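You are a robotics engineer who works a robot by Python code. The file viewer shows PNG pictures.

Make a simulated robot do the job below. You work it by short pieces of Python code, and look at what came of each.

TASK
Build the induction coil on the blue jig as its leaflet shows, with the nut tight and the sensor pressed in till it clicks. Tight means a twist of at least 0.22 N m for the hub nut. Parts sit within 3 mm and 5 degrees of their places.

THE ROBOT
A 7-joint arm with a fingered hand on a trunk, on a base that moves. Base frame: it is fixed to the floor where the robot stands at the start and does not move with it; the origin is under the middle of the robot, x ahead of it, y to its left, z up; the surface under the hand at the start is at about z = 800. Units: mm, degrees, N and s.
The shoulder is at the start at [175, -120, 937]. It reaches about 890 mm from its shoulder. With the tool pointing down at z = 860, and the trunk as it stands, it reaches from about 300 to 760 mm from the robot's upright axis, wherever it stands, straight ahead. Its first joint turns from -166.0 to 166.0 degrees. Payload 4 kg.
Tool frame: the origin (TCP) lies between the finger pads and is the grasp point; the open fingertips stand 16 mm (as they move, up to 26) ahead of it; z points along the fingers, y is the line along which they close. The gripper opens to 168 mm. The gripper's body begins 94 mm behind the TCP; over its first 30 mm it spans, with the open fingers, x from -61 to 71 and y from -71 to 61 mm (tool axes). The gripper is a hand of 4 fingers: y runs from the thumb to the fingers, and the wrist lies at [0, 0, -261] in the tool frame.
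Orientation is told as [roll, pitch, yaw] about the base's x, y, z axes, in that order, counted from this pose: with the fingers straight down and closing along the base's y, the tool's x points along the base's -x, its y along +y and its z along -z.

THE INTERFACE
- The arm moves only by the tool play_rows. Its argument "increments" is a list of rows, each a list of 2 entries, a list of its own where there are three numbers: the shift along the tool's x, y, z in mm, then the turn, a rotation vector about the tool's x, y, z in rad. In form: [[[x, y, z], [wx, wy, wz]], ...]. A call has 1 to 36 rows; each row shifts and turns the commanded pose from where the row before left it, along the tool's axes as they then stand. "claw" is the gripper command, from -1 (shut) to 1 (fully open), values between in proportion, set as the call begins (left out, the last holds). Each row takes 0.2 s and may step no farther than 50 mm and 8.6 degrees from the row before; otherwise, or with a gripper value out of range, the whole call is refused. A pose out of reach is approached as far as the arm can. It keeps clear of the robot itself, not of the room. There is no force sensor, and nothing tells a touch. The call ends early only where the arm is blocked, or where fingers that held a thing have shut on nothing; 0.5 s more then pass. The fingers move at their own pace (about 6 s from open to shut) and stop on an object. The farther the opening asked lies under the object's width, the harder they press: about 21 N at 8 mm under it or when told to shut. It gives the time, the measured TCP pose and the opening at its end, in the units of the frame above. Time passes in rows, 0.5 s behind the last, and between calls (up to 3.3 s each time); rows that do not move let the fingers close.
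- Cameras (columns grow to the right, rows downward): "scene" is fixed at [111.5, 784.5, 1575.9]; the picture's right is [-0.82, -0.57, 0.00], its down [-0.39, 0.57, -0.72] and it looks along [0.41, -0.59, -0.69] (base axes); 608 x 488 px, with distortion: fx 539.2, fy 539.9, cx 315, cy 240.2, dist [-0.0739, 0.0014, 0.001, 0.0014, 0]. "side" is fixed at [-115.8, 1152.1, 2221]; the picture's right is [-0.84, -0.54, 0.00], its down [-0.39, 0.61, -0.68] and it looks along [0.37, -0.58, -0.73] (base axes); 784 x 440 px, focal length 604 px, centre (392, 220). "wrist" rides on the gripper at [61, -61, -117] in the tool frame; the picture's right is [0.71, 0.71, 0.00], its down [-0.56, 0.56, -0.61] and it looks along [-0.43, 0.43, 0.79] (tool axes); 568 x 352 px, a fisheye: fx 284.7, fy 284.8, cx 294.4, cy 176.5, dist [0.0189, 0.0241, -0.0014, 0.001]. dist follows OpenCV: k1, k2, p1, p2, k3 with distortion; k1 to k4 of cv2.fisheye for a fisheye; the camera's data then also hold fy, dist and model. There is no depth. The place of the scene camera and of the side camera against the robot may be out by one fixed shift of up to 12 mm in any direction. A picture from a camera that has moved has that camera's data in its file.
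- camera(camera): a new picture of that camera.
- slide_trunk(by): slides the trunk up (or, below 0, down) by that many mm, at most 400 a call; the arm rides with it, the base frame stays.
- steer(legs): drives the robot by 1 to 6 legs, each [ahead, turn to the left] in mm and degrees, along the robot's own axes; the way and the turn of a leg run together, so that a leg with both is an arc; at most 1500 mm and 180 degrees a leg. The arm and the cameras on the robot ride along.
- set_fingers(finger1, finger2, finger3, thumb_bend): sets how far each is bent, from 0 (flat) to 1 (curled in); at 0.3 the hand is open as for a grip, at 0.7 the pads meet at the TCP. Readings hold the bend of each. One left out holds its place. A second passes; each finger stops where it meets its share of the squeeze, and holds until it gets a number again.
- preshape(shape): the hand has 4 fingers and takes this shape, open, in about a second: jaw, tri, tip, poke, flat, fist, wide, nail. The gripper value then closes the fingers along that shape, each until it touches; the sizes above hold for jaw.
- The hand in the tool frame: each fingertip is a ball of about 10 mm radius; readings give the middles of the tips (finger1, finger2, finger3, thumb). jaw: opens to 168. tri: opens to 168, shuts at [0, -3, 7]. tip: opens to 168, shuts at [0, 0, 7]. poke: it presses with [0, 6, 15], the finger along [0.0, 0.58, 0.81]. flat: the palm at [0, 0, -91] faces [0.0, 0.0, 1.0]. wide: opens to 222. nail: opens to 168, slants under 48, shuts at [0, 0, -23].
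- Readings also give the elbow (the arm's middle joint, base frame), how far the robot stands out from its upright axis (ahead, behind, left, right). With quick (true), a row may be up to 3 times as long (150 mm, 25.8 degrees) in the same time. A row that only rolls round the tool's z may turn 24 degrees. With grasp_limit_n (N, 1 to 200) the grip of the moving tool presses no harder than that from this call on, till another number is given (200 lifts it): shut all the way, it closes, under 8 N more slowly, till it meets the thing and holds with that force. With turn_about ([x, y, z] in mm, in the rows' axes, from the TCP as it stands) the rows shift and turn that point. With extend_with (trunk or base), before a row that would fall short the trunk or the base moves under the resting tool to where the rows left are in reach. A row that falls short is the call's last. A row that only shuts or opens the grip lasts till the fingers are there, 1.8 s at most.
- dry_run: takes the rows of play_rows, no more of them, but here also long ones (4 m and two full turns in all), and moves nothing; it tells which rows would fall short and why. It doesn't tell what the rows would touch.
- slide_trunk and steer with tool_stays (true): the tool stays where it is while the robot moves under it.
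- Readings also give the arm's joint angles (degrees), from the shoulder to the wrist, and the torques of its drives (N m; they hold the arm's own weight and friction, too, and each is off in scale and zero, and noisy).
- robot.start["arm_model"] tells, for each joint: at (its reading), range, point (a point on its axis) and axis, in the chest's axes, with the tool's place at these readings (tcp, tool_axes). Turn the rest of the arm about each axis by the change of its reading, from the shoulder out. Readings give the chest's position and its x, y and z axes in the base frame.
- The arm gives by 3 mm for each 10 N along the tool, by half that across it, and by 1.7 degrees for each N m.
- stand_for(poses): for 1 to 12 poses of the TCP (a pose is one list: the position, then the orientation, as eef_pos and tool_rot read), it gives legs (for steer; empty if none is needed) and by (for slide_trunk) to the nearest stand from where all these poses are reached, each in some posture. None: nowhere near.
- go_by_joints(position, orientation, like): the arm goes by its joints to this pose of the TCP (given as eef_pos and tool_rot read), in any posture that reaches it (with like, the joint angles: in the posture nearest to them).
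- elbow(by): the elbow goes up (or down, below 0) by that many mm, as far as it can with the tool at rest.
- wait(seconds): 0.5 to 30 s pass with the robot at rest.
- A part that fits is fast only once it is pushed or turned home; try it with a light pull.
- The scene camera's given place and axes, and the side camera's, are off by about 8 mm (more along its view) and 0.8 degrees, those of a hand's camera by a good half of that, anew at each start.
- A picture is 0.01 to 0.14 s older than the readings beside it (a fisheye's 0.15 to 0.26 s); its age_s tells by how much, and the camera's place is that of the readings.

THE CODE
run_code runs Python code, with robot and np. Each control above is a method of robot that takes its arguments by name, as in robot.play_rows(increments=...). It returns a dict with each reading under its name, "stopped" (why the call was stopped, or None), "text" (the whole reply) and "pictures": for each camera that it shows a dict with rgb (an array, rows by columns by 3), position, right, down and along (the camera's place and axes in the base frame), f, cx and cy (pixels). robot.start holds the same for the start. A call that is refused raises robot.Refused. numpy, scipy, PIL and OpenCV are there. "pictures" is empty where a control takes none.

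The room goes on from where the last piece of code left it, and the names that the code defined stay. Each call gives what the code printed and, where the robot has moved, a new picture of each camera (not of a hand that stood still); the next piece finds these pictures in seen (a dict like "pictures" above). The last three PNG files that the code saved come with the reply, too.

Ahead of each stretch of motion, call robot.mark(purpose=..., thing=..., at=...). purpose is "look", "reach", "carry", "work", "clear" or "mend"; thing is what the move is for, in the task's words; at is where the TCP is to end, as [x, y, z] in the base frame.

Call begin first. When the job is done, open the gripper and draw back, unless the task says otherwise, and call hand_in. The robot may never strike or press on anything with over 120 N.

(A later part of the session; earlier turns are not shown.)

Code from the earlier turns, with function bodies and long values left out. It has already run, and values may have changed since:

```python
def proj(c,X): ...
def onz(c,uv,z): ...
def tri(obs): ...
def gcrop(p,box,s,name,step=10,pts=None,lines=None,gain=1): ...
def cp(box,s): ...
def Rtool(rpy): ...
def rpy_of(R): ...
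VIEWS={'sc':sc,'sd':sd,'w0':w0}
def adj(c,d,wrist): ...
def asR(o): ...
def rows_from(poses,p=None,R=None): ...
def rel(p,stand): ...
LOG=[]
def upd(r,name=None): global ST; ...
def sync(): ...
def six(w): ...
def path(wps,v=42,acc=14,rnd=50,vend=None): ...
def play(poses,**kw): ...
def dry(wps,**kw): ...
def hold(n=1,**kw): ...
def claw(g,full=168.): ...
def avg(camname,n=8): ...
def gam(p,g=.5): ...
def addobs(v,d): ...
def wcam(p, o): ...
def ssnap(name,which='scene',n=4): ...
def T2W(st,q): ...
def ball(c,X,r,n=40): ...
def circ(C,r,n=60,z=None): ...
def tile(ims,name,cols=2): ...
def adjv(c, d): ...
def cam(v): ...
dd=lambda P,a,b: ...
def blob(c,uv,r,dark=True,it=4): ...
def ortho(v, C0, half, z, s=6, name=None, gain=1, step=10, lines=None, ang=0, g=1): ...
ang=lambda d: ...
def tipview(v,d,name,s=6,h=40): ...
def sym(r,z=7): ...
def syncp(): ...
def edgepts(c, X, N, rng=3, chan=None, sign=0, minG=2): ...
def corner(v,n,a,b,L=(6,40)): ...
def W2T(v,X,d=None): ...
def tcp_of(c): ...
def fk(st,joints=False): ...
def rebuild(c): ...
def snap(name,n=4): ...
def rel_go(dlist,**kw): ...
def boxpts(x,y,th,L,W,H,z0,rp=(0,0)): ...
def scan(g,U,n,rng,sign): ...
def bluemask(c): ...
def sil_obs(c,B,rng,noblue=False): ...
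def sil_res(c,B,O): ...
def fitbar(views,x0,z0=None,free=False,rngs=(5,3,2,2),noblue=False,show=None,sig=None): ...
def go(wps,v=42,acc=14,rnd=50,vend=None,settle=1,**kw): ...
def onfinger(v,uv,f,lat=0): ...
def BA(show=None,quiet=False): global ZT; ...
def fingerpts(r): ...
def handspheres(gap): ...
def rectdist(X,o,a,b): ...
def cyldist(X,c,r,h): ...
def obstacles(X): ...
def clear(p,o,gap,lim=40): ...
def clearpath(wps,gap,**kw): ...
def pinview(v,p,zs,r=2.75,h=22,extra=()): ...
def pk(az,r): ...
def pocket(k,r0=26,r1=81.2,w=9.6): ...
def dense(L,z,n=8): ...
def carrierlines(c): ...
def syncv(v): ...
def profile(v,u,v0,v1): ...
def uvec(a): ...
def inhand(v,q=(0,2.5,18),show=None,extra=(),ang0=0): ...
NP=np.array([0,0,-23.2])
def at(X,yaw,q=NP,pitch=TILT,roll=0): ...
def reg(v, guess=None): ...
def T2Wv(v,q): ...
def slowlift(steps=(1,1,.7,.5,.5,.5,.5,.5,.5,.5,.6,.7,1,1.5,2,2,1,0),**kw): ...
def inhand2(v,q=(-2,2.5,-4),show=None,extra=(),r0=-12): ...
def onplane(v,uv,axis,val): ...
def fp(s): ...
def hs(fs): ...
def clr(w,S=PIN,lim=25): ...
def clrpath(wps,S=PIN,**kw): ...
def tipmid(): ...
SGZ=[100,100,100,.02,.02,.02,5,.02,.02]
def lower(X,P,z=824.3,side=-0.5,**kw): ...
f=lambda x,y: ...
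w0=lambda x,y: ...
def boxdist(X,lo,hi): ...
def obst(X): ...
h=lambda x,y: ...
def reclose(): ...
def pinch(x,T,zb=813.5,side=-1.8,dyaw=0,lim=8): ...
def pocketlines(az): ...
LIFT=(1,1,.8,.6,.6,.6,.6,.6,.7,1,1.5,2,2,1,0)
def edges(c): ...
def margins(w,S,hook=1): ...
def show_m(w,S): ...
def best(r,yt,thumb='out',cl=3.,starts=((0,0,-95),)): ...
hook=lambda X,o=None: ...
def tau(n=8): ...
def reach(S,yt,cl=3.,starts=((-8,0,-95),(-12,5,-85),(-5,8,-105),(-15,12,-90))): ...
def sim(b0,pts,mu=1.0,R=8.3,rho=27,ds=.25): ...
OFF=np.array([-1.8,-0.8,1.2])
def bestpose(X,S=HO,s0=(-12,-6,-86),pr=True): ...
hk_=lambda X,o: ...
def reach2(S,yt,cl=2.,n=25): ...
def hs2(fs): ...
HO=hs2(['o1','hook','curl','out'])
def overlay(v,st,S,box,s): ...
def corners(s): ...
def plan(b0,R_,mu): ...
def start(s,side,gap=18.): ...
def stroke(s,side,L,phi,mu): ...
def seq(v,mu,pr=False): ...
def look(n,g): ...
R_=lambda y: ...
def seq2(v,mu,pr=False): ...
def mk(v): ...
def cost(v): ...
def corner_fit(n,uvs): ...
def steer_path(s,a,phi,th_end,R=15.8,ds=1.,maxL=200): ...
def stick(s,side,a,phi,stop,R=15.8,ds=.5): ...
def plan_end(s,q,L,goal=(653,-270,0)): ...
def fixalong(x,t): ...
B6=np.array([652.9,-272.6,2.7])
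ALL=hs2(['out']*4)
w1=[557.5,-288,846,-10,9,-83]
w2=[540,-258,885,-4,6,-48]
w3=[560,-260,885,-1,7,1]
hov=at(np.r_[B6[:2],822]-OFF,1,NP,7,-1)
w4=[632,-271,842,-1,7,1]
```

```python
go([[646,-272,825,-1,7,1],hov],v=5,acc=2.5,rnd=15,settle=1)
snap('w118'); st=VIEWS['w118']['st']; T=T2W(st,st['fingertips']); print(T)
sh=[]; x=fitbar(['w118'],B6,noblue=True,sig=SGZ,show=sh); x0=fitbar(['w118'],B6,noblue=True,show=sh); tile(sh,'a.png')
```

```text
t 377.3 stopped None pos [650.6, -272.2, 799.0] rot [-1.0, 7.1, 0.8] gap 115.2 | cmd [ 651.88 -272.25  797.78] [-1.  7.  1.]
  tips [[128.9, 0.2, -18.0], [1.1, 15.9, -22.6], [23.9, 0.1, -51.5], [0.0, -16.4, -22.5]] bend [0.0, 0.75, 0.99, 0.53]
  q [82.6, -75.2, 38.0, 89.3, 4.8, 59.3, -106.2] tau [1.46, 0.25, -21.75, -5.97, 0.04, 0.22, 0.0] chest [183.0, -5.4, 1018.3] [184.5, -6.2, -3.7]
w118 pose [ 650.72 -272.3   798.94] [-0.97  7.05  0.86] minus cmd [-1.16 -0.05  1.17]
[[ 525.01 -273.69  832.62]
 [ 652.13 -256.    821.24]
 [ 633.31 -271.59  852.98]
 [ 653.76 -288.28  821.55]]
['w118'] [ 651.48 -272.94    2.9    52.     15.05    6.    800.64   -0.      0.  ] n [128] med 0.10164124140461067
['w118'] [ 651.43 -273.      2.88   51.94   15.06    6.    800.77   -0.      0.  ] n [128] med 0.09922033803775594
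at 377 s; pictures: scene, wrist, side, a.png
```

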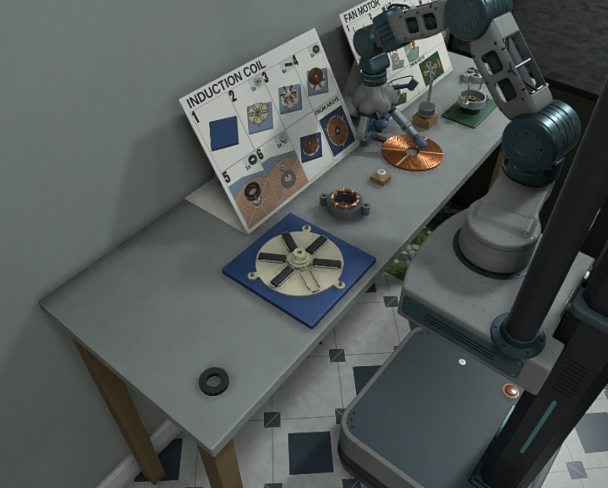

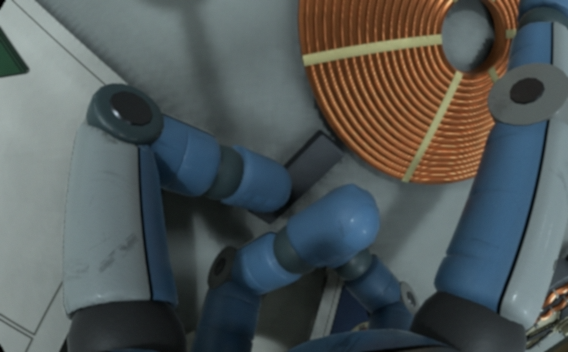

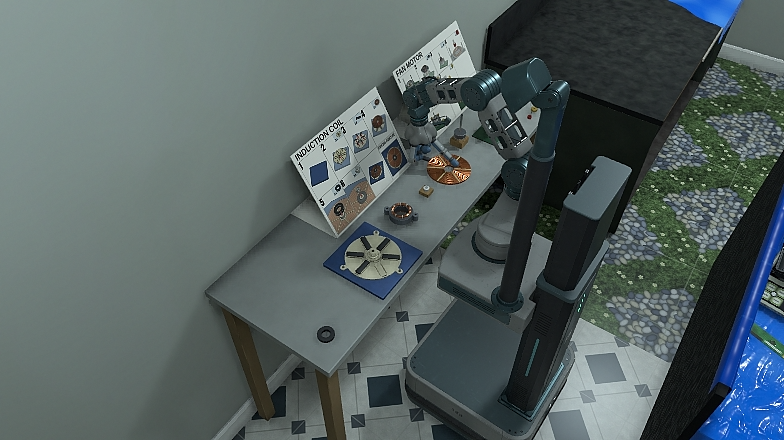

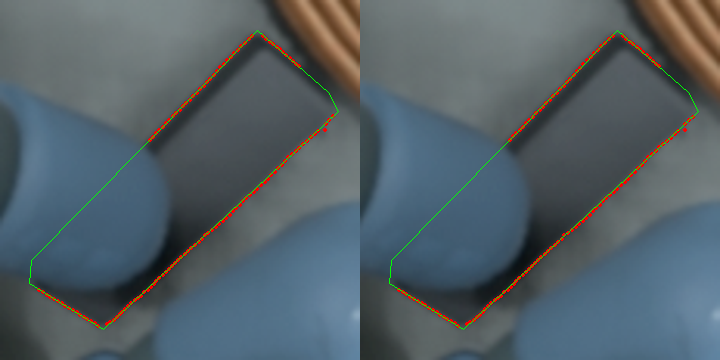

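```python
P6=pk(147.6,53.6); print(P6)
def carry6(qc):
    return [at([632,-268,852],1,qc,7,-1),at([575,-170,866],-8,qc,6.5,-1),at([530,60,868],-24,qc,5.5,-1),at([P6[0]+1,P6[1]-8,864],-32.4,qc,5,-1),at(np.r_[P6[:2],830]-OFF,-32.4,qc,5,-1)]
W=carry6([-1.5,1.8,-3]); print(clrpath(W,rnd=[40,60,60,22])); dry(W,rnd=[40,60,60,22]); print(len(path(W,v=27,acc=3.5,rnd=[40,60,60,22])))
for p in (3,4,5,6): print(p,clr(at(np.r_[P6[:2],823.5],-32.4,[-1.5,1.8,-3],p,-1)))
print(clr(at([651.5,-273,812],2.9,NP,7,-1)))
```

```text
[499.37 234.63]
{'board': (18.6, 1, -34, [648.0, -272.0, 807.0]), 'fanboard': (17.1, 3, -34, [648.0, -272.0, 807.0]), 'hub': (10.0, 2, -42, [499.0, 235.0, 826.0])}
18 every row is in reach
fingertips at the last pose, as now bent (base frame): [[393.0, 304.0, 856.0], [510.0, 248.0, 850.0], [484.0, 246.0, 880.0], [493.0, 221.0, 850.0]]
30
3 {'hub': (6.9, 2, -42)}
4 {'hub': (6.1, 2, -42)}
5 {'hub': (5.3, 2, -42)}
6 {'hub': (4.4, 2, -42)}
{'board': (11.5, 1, -34), 'fanboard': (6.1, 3, -51)}
at 377 s; pictures: scene, wrist, side
```

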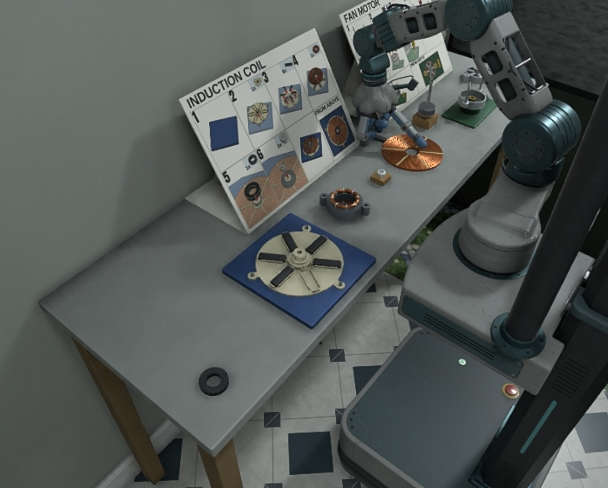

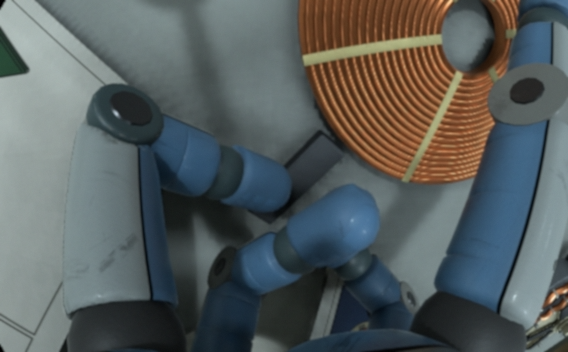

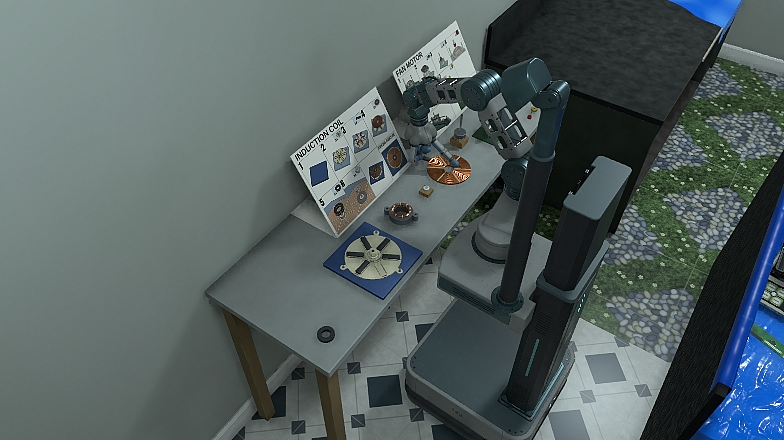

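```python
robot.mark(purpose='reach',thing='ferrite bar',at=[650.0,-273.0,789.0])
pinch(x,T,zb=812.2,side=-0.2,dyaw=1.5,lim=9)
robot.mark(purpose='carry',thing='ferrite bar',at=[499.0,235.0,821.0])
slowlift(LIFT)
snap('w119',2); sh=[]; xb,qc=inhand2('w119',q=(-2,1.5,-3),r0=0,show=sh); tile(sh,'a.png',1)
```

```text
shift [-1.46 -1.   -9.19]
t 378.8 stopped None pos [648.5, -273.7, 789.2] rot [-1.0, 7.1, 2.5] gap 116.5 | cmd [ 650.44 -273.33  788.58] [-1.   7.   2.5]
  tips [[130.5, -0.2, -20.6], [1.1, 15.9, -22.6], [24.1, -0.2, -52.3], [0.0, -16.4, -22.5]] bend [0.0, 0.75, 1.0, 0.53]
  q [82.8, -75.2, 39.0, 89.8, 4.9, 57.8, -107.8] tau [1.29, 0.33, -21.85, -5.62, 0.13, 0.15, 0.01] chest [183.0, -5.4, 1018.3] [184.5, -6.2, -3.7]
t 380.0 stopped None pos [649.4, -275.9, 793.4] rot [-1.0, 6.7, 2.1] gap 116.0 | cmd [ 650.44 -273.33  788.58] [-1.   7.   2.5]
  tips [[130.5, -0.2, -20.6], [-0.4, 16.3, -18.8], [24.1, -0.2, -52.3], [0.2, -11.1, -17.4]] bend [0.0, 0.74, 1.0, 0.59]
  q [82.9, -75.2, 38.5, 89.7, 4.9, 58.0, -107.8] tau [0.54, -0.68, -15.81, -3.07, -0.59, 0.62, 0.0] chest [182.6, -5.4, 1018.4] [184.5, -6.2, -3.7]
t 383.1 stopped None pos [648.7, -274.2, 804.4] rot [-1.0, 6.9, 2.3] gap 115.9 | cmd [ 650.44 -273.33  802.58] [-1.   7.   2.5]
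  tips [[130.5, -0.2, -20.6], [0.6, 15.4, -17.3], [24.1, -0.2, -52.3], [0.0, -9.2, -14.6]] bend [0.0, 0.74, 1.0, 0.61]
  q [82.5, -74.9, 37.0, 89.8, 5.2, 59.6, -108.1] tau [0.9, 0.31, -21.67, -6.01, 0.1, 0.25, 0.01] chest [182.9, -5.4, 1018.3] [184.5, -6.2, -3.7]
w119 pose [ 649.16 -274.14  804.96] [-0.96  6.87  2.31] minus cmd [-1.27 -0.81  2.38]
[ 649.89 -271.21    0.78   52.     15.04    6.    806.08   11.45    0.06] centre in tool [-0.35  2.83 -4.24] dyaw -1.52958269739784 [98] 0.09831381917997528
at 383 s; pictures: scene, wrist, side, a.png
```

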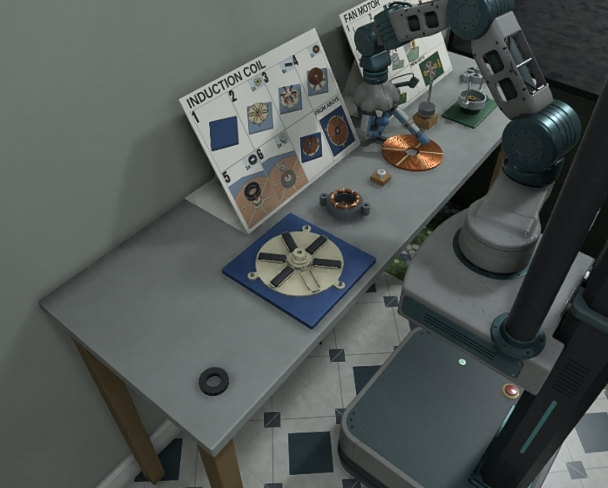

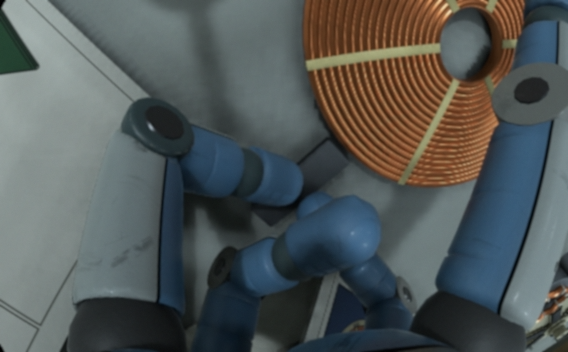

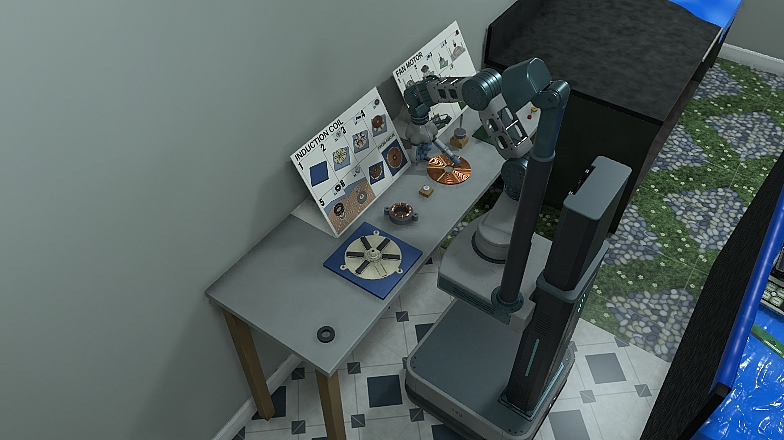

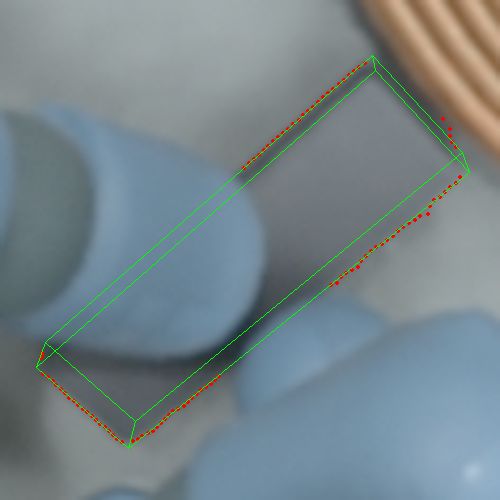

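```python
def carry6(qc,yp=-31.2):
    return [at([632,-268,852],2,qc,7,-1),at([575,-170,866],-8,qc,6.5,-1),at([530,60,868],-24,qc,6,-1),at([P6[0]+1,P6[1]-8,864],yp,qc,5.5,-1),at(np.r_[P6[:2],830]-OFF,yp,qc,5.5,-1)]
go(carry6(qc),v=28,acc=3.8,rnd=[40,60,60,22],settle=1)
snap('w120',2); sh=[]; xb,qc=inhand2('w120',q=qc,r0=5,show=sh)
c=cam('w120'); sh.append(gcrop(gam(c,.7),(210,90,400,280),4,None,step=10,lines=[proj(c,L) for az in (147.6,87.6,207.6) for L in pocketlines(az)])); tile(sh,'a.png')
```

```text
t 389.3 stopped None pos [499.2, 233.4, 826.2] rot [-0.9, 5.4, -31.3] gap 115.9 | cmd [499.03 233.33 824.67] [ -1.    5.5 -31.2]
  tips [[130.5, -0.2, -20.6], [0.6, 15.4, -17.3], [24.1, -0.2, -52.3], [0.0, -9.2, -14.6]] bend [0.0, 0.74, 1.0, 0.61]
  q [50.0, -115.8, 29.2, 97.4, -9.2, 53.5, 10.7] tau [1.5, 0.38, -20.05, -5.69, -0.22, -0.13, 0.0] chest [182.0, -7.2, 1016.4] [184.5, -6.2, -3.7]
w120 pose [498.89 233.98 826.66] [ -0.79   5.39 -31.31] minus cmd [-0.13  0.64  1.99]
[502.14 236.19 -32.88  52.    15.04   6.   826.21  11.55  -1.25] centre in tool [-1.38  3.54 -2.74] dyaw -1.5718888141657814 [100] 0.09745596096798767
at 389 s; pictures: scene, wrist, side, a.png
```

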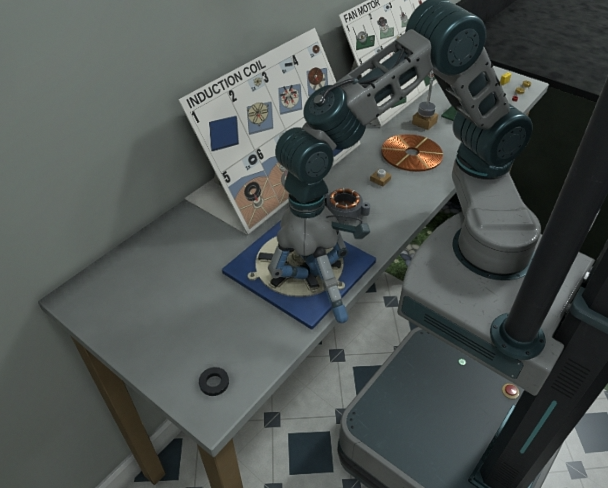

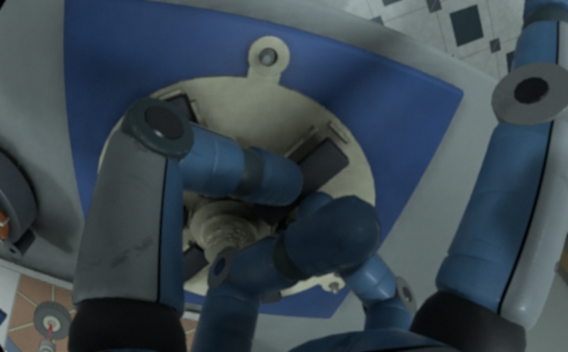

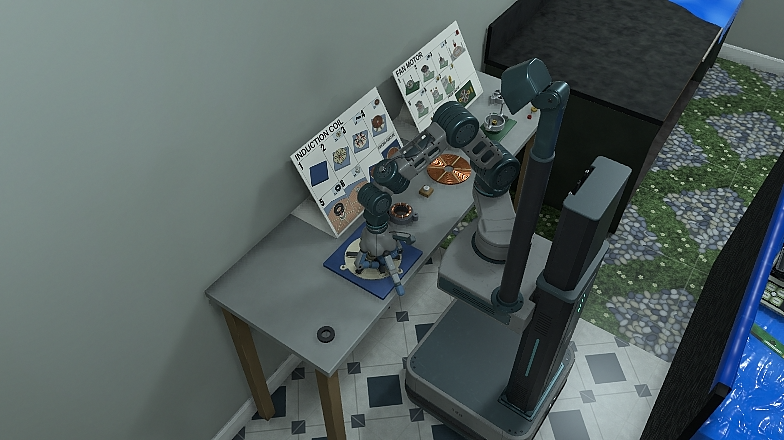

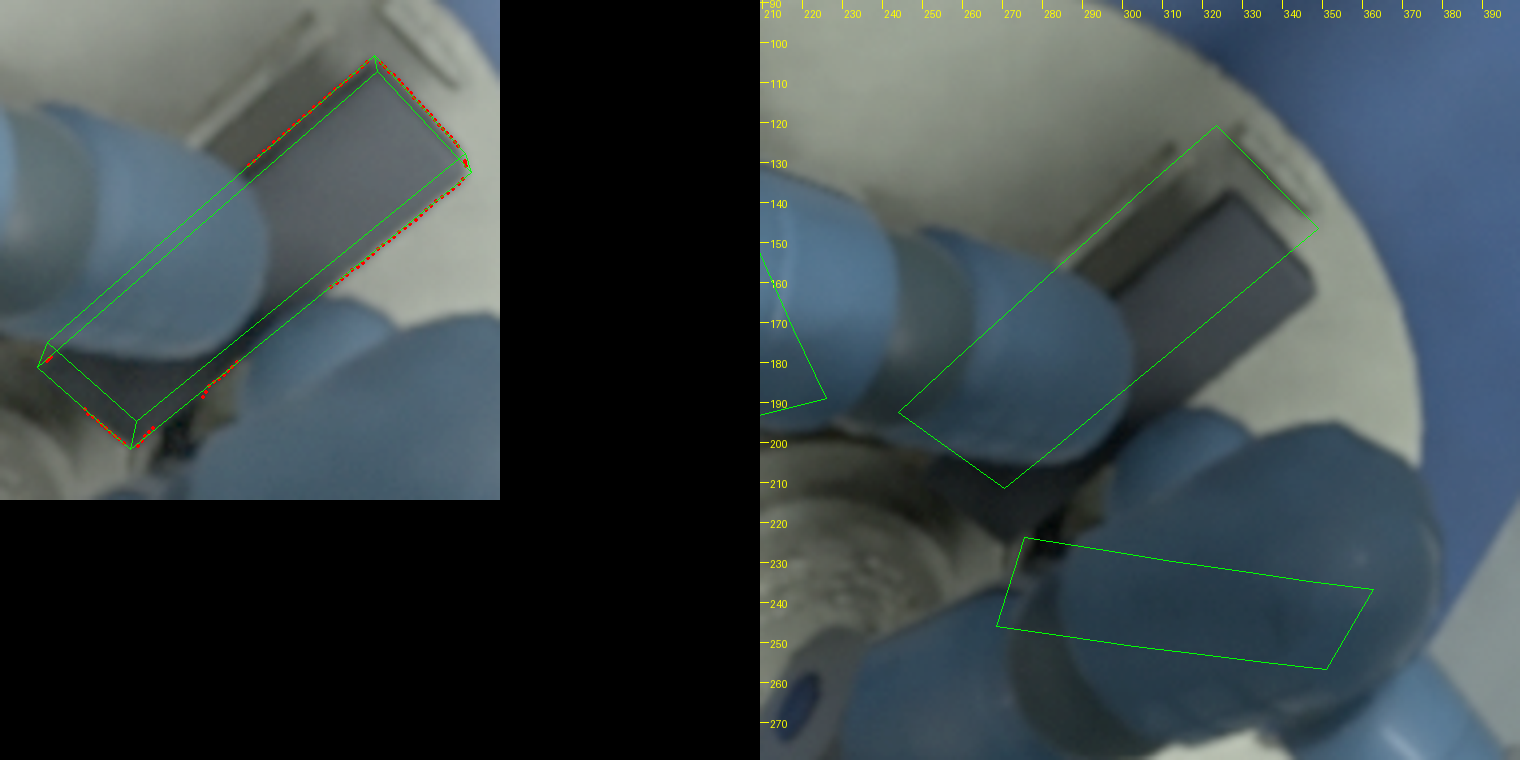

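```python
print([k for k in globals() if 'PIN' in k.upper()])
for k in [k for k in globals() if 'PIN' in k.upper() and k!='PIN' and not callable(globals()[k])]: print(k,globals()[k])
c=cam('w120'); print(onz(c,[267.5,57.5],824.3))
ims=[gcrop(gam(c,.8),(245,35,290,80),12,None,step=5),gcrop(gam(c,.8),(275,110,355,170),9,None,step=5,lines=[proj(c,L) for L in pocketlines(147.6)])]
tile(ims,'a.png')
```

```text
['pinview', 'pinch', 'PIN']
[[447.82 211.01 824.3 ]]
at 389 s; pictures: a.png
```

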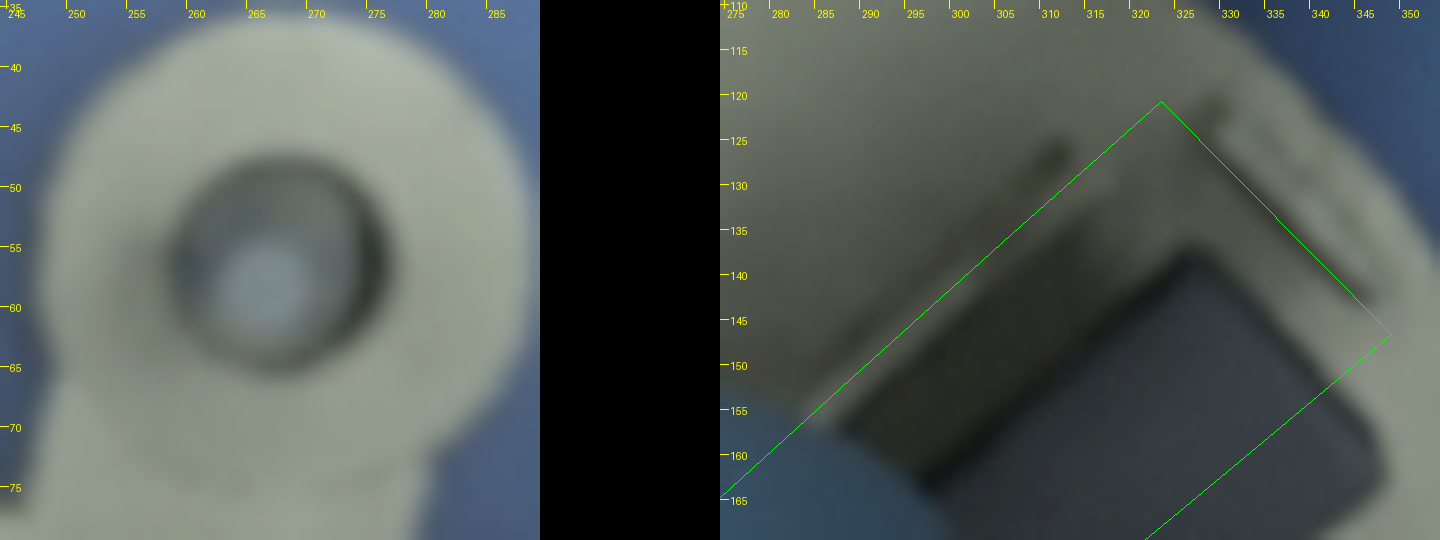

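```python
X=T2Wv('w120',qc)[0]+[0,-0.3,0]; print(X)
lower(X,P6[:2],z=823.8,side=-0.1)
snap('w121',2); sh=[]; xb,qc=inhand2('w121',q=qc,r0=5,show=sh)
c=cam('w121'); sh.append(gcrop(gam(c,.7),(230,100,370,240),5,None,step=10,lines=[proj(c,L) for az in (147.6,) for L in pocketlines(az)])); tile(sh,'a.png')
```

```text
[502.14 235.89 829.21]
d [-2.82 -1.34 -5.41]
t 390.3 stopped None pos [496.3, 231.6, 821.3] rot [-0.9, 5.4, -31.3] gap 115.9 | cmd [496.21 231.99 819.26] [ -1.    5.5 -31.2]
  tips [[130.5, -0.2, -20.6], [0.6, 15.4, -17.3], [24.1, -0.2, -52.3], [0.0, -9.2, -14.6]] bend [0.0, 0.74, 1.0, 0.61]
  q [50.3, -116.4, 29.5, 98.3, -9.0, 52.3, 10.7] tau [0.89, 0.57, -19.24, -5.65, -0.24, 0.03, -0.04] chest [182.0, -7.1, 1016.4] [184.5, -6.2, -3.7]
w121 pose [496.55 232.35 820.8 ] [ -0.78   5.39 -31.3 ] minus cmd [0.34 0.36 1.54]
[498.23 233.04 -33.78  52.    15.05   6.   824.35  -5.35  -2.43] centre in tool [-0.46  1.38 -6.64] dyaw -2.4827237380975298 [96] 0.17118688650683334
at 390 s; pictures: scene, wrist, side, a.png
```

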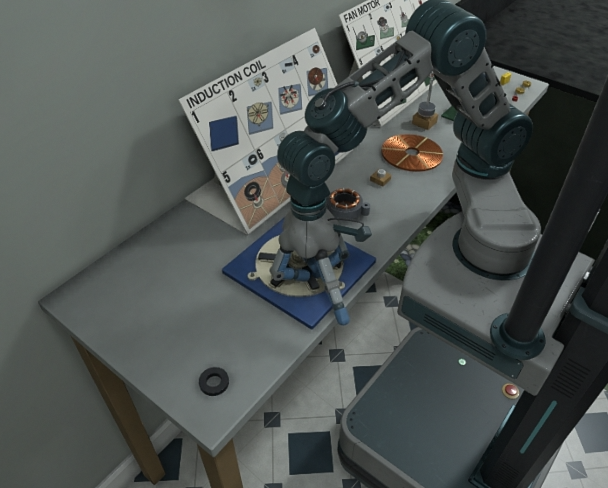

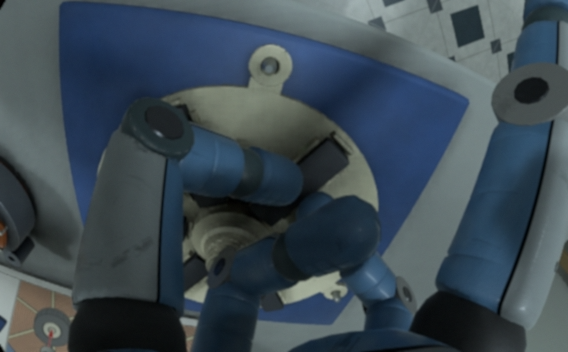

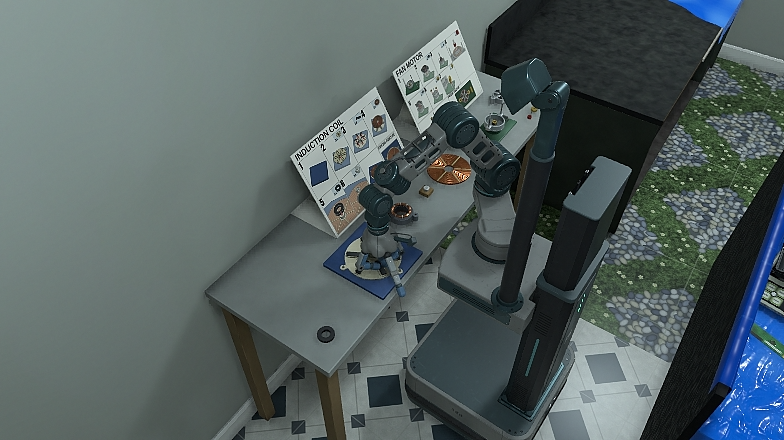

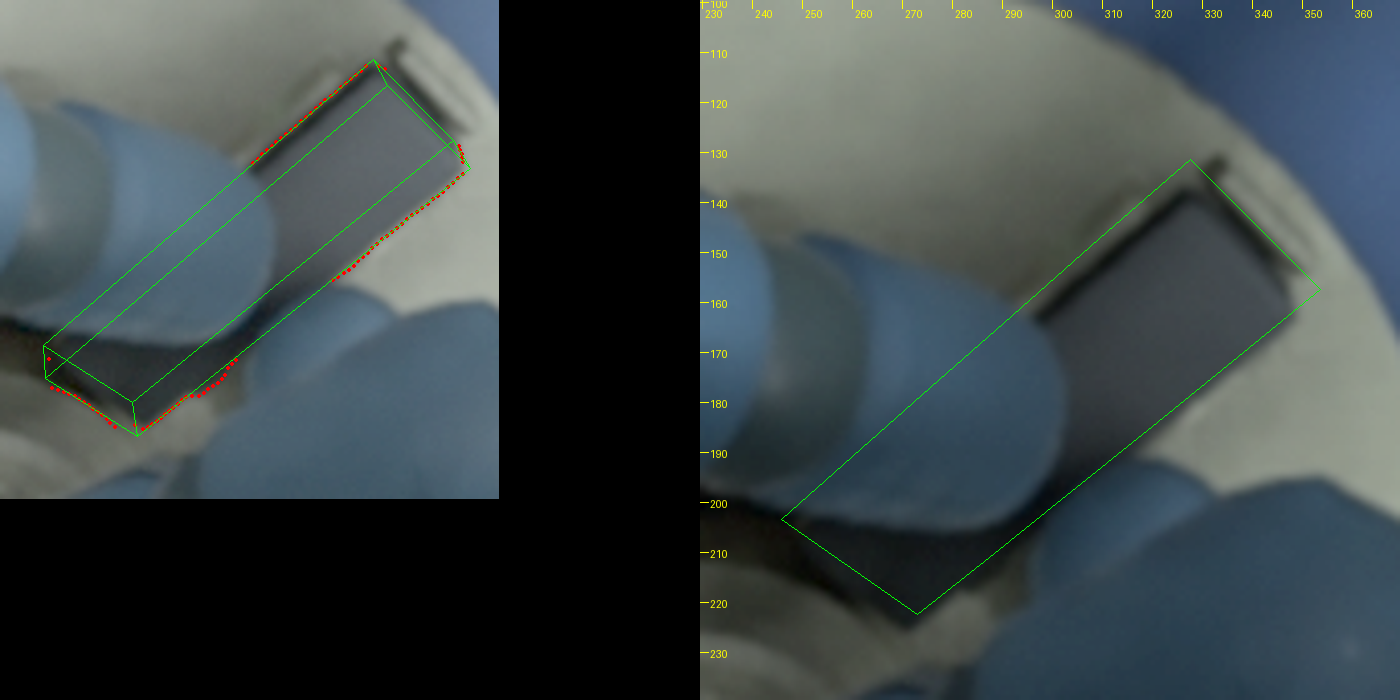

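```python
robot.mark(purpose='clear',thing='ferrite bar',at=[495.0,225.0,885.0])
upd(robot.set_fingers(finger2=0.45,thumb_bend=0.45))
snap('w122',2)
c=cam('w122'); gcrop(gam(c,.7),(220,100,380,250),6,'a.png',step=10,lines=[proj(c,L) for az in (147.6,) for L in pocketlines(az)])
ims=[ortho(v,[545.3,-268.5],90,806.5,s=4.4) for v in ('w116','w117','w112','w97')]; tile(ims,'b.png')
```

```text
t 391.6 stopped None pos [497.1, 234.3, 822.3] rot [-0.9, 5.4, -31.3] gap 119.1 | cmd [496.21 231.99 819.26] [ -1.    5.5 -31.2]
  tips [[130.5, -0.2, -20.6], [0.0, 26.1, -11.5], [24.1, -0.2, -52.3], [-0.7, -26.5, -5.6]] bend [0.0, 0.66, 1.0, 0.54]
  q [50.1, -116.2, 29.3, 98.0, -9.0, 52.8, 10.7] tau [1.23, 0.39, -15.38, -3.81, -0.3, 0.62, 0.07] chest [181.8, -7.2, 1016.5] [184.5, -6.2, -3.7]
w122 pose [497.38 233.42 823.32] [ -0.79   5.33 -31.3 ] minus cmd [1.18 1.43 4.07]
at 392 s; pictures: scene, wrist, side, a.png, b.png
```

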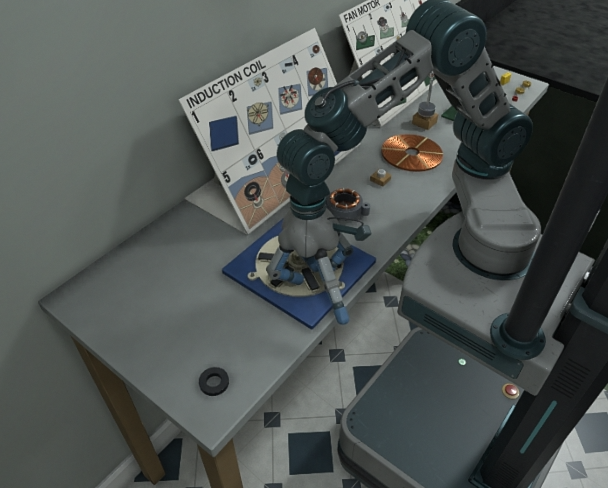

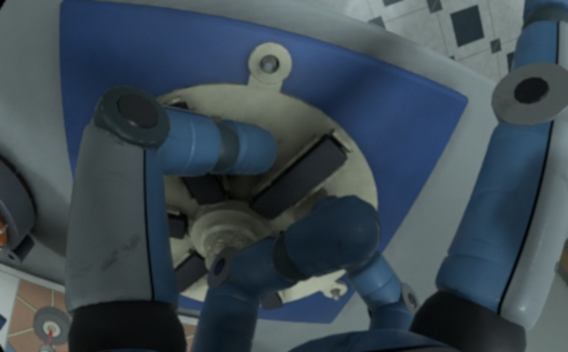

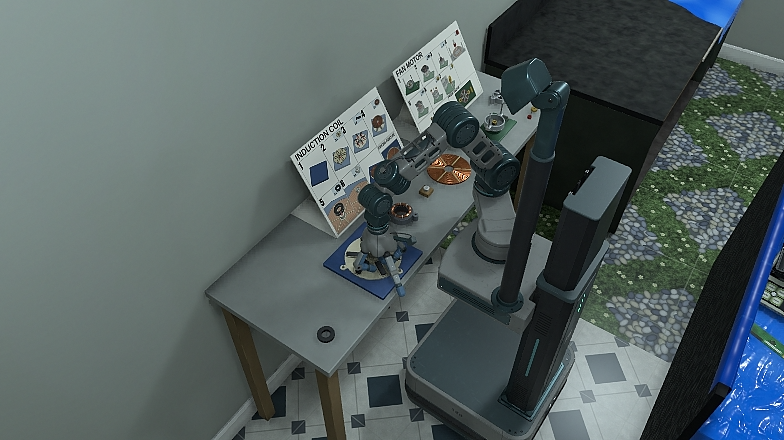

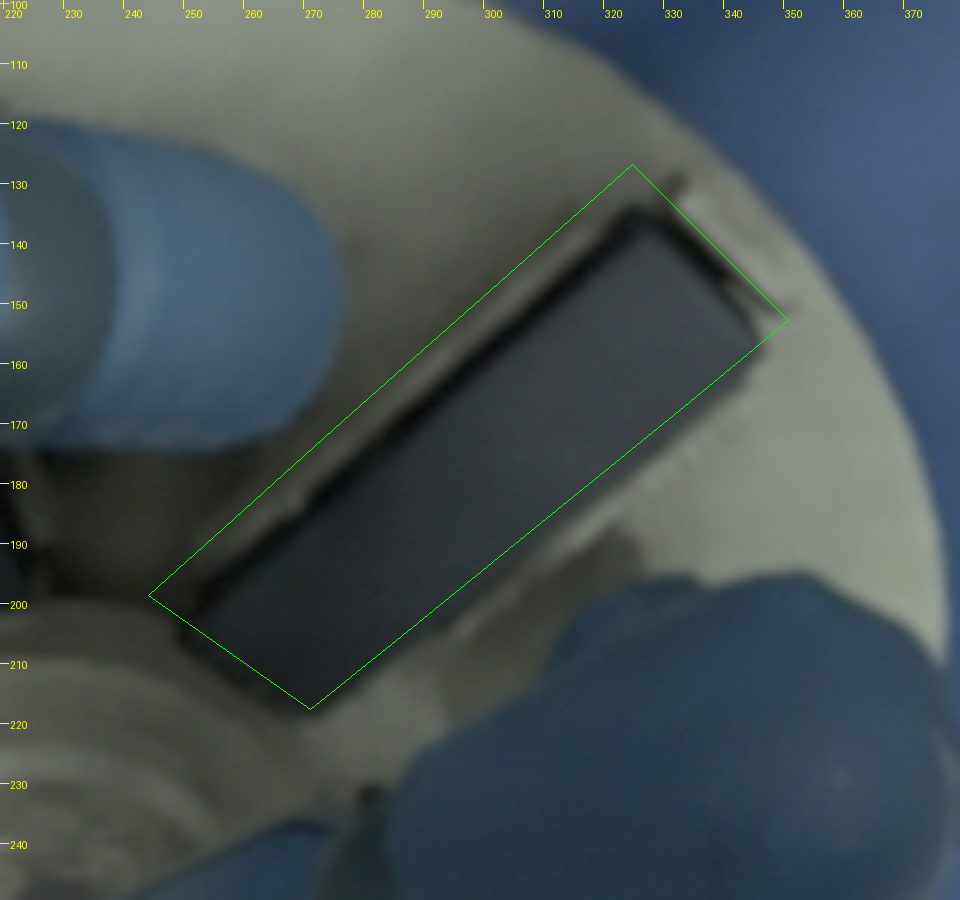

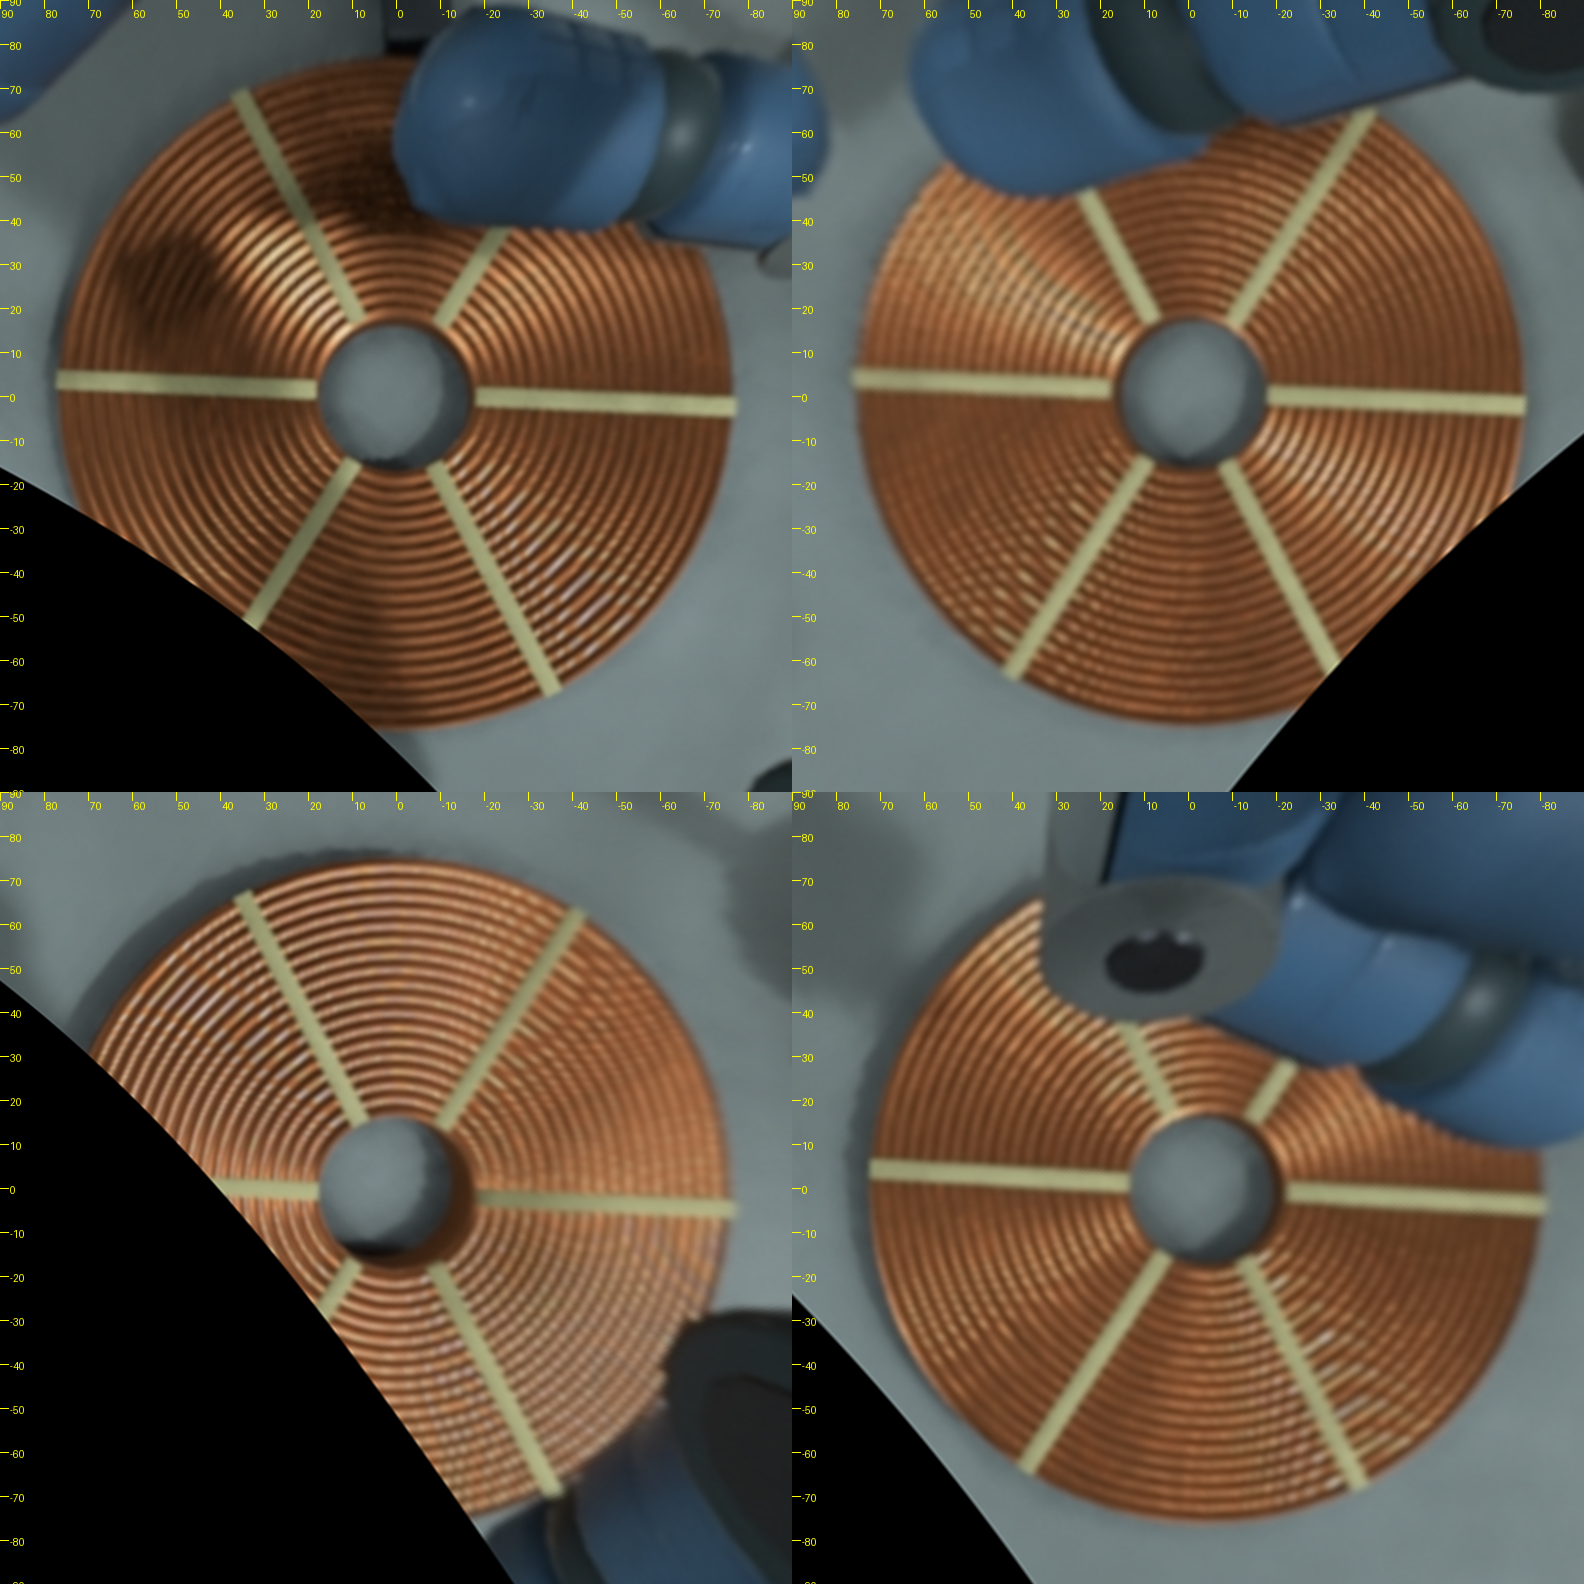

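```python
ims=[]
for v in ('w112','w118','w119','w111','w113','w69'):
    c=cam(v); print(v,c['position'],np.array(c['position'])-[545.8,-268.5,807])
    ims.append(ortho(v,[545.8,-268.5],26,807.5,s=10,g=.7,step=5))
tile(ims,'a.png',3)
print([ (k,np.round(np.array(VIEWS[k]['position'])).tolist()) for k in VIEWS if k.startswith('w') and 20<proj(cam(k),[545.8,-268.5,807])[0][0]<550 and 10<proj(cam(k),[545.8,-268.5,807])[0][1]<300])
```

```text
w112 [ 589.57 -185.48  931.81] [ 43.77  83.02 124.81]
w118 [ 607.23 -329.93  915.09] [ 61.43 -61.43 108.09]
w119 [ 606.79 -332.89  920.96] [ 60.99 -64.39 113.96]
w111 [ 596.74 -221.2   940.44] [ 50.94  47.3  133.44]
w113 [ 583.22 -229.26  941.03] [ 37.42  39.24 134.03]
w69 [ 422.61 -334.69  953.22] [-123.19  -66.19  146.22]
[('w0', [404.0, -268.0, 1174.0]), ('w69', [421.0, -333.0, 961.0]), ('w70', [426.0, -337.0, 922.0]), ('w72', [427.0, -337.0, 929.0]), ('w73', [427.0, -337.0, 924.0]), ('w74', [425.0, -335.0, 919.0]), ('w75', [424.0, -337.0, 923.0]), ('w76', [425.0, -336.0, 925.0]), ('w77', [427.0, -336.0, 935.0]), ('w78', [427.0, -338.0, 923.0]), ('w79', [427.0, -338.0, 923.0]), ('w80', [424.0, -337.0, 918.0]), ('w81', [425.0, -338.0, 927.0]), ('w82', [425.0, -338.0, 927.0]), ('w83', [425.0, -338.0, 927.0]), ('w97', [514.0, -199.0, 1008.0]), ('w100', [609.0, -211.0, 946.0]), ('w101', [609.0, -211.0, 943.0]), ('w104', [600.0, -207.0, 936.0]), ('w105', [636.0, -217.0, 974.0]), ('w109', [636.0, -213.0, 972.0]), ('w111', [596.0, -218.0, 948.0]), ('w112', [589.0, -182.0, 939.0]), ('w113', [582.0, -228.0, 949.0]), ('w114', [549.0, -239.0, 950.0]), ('w115', [516.0, -252.0, 950.0]), ('w116', [511.0, -252.0, 951.0]), ('w117', [514.0, -319.0, 1010.0]), ('w118', [606.0, -332.0, 923.0]), ('w119', [605.0, -335.0, 929.0])]
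at 392 s; pictures: a.png
```

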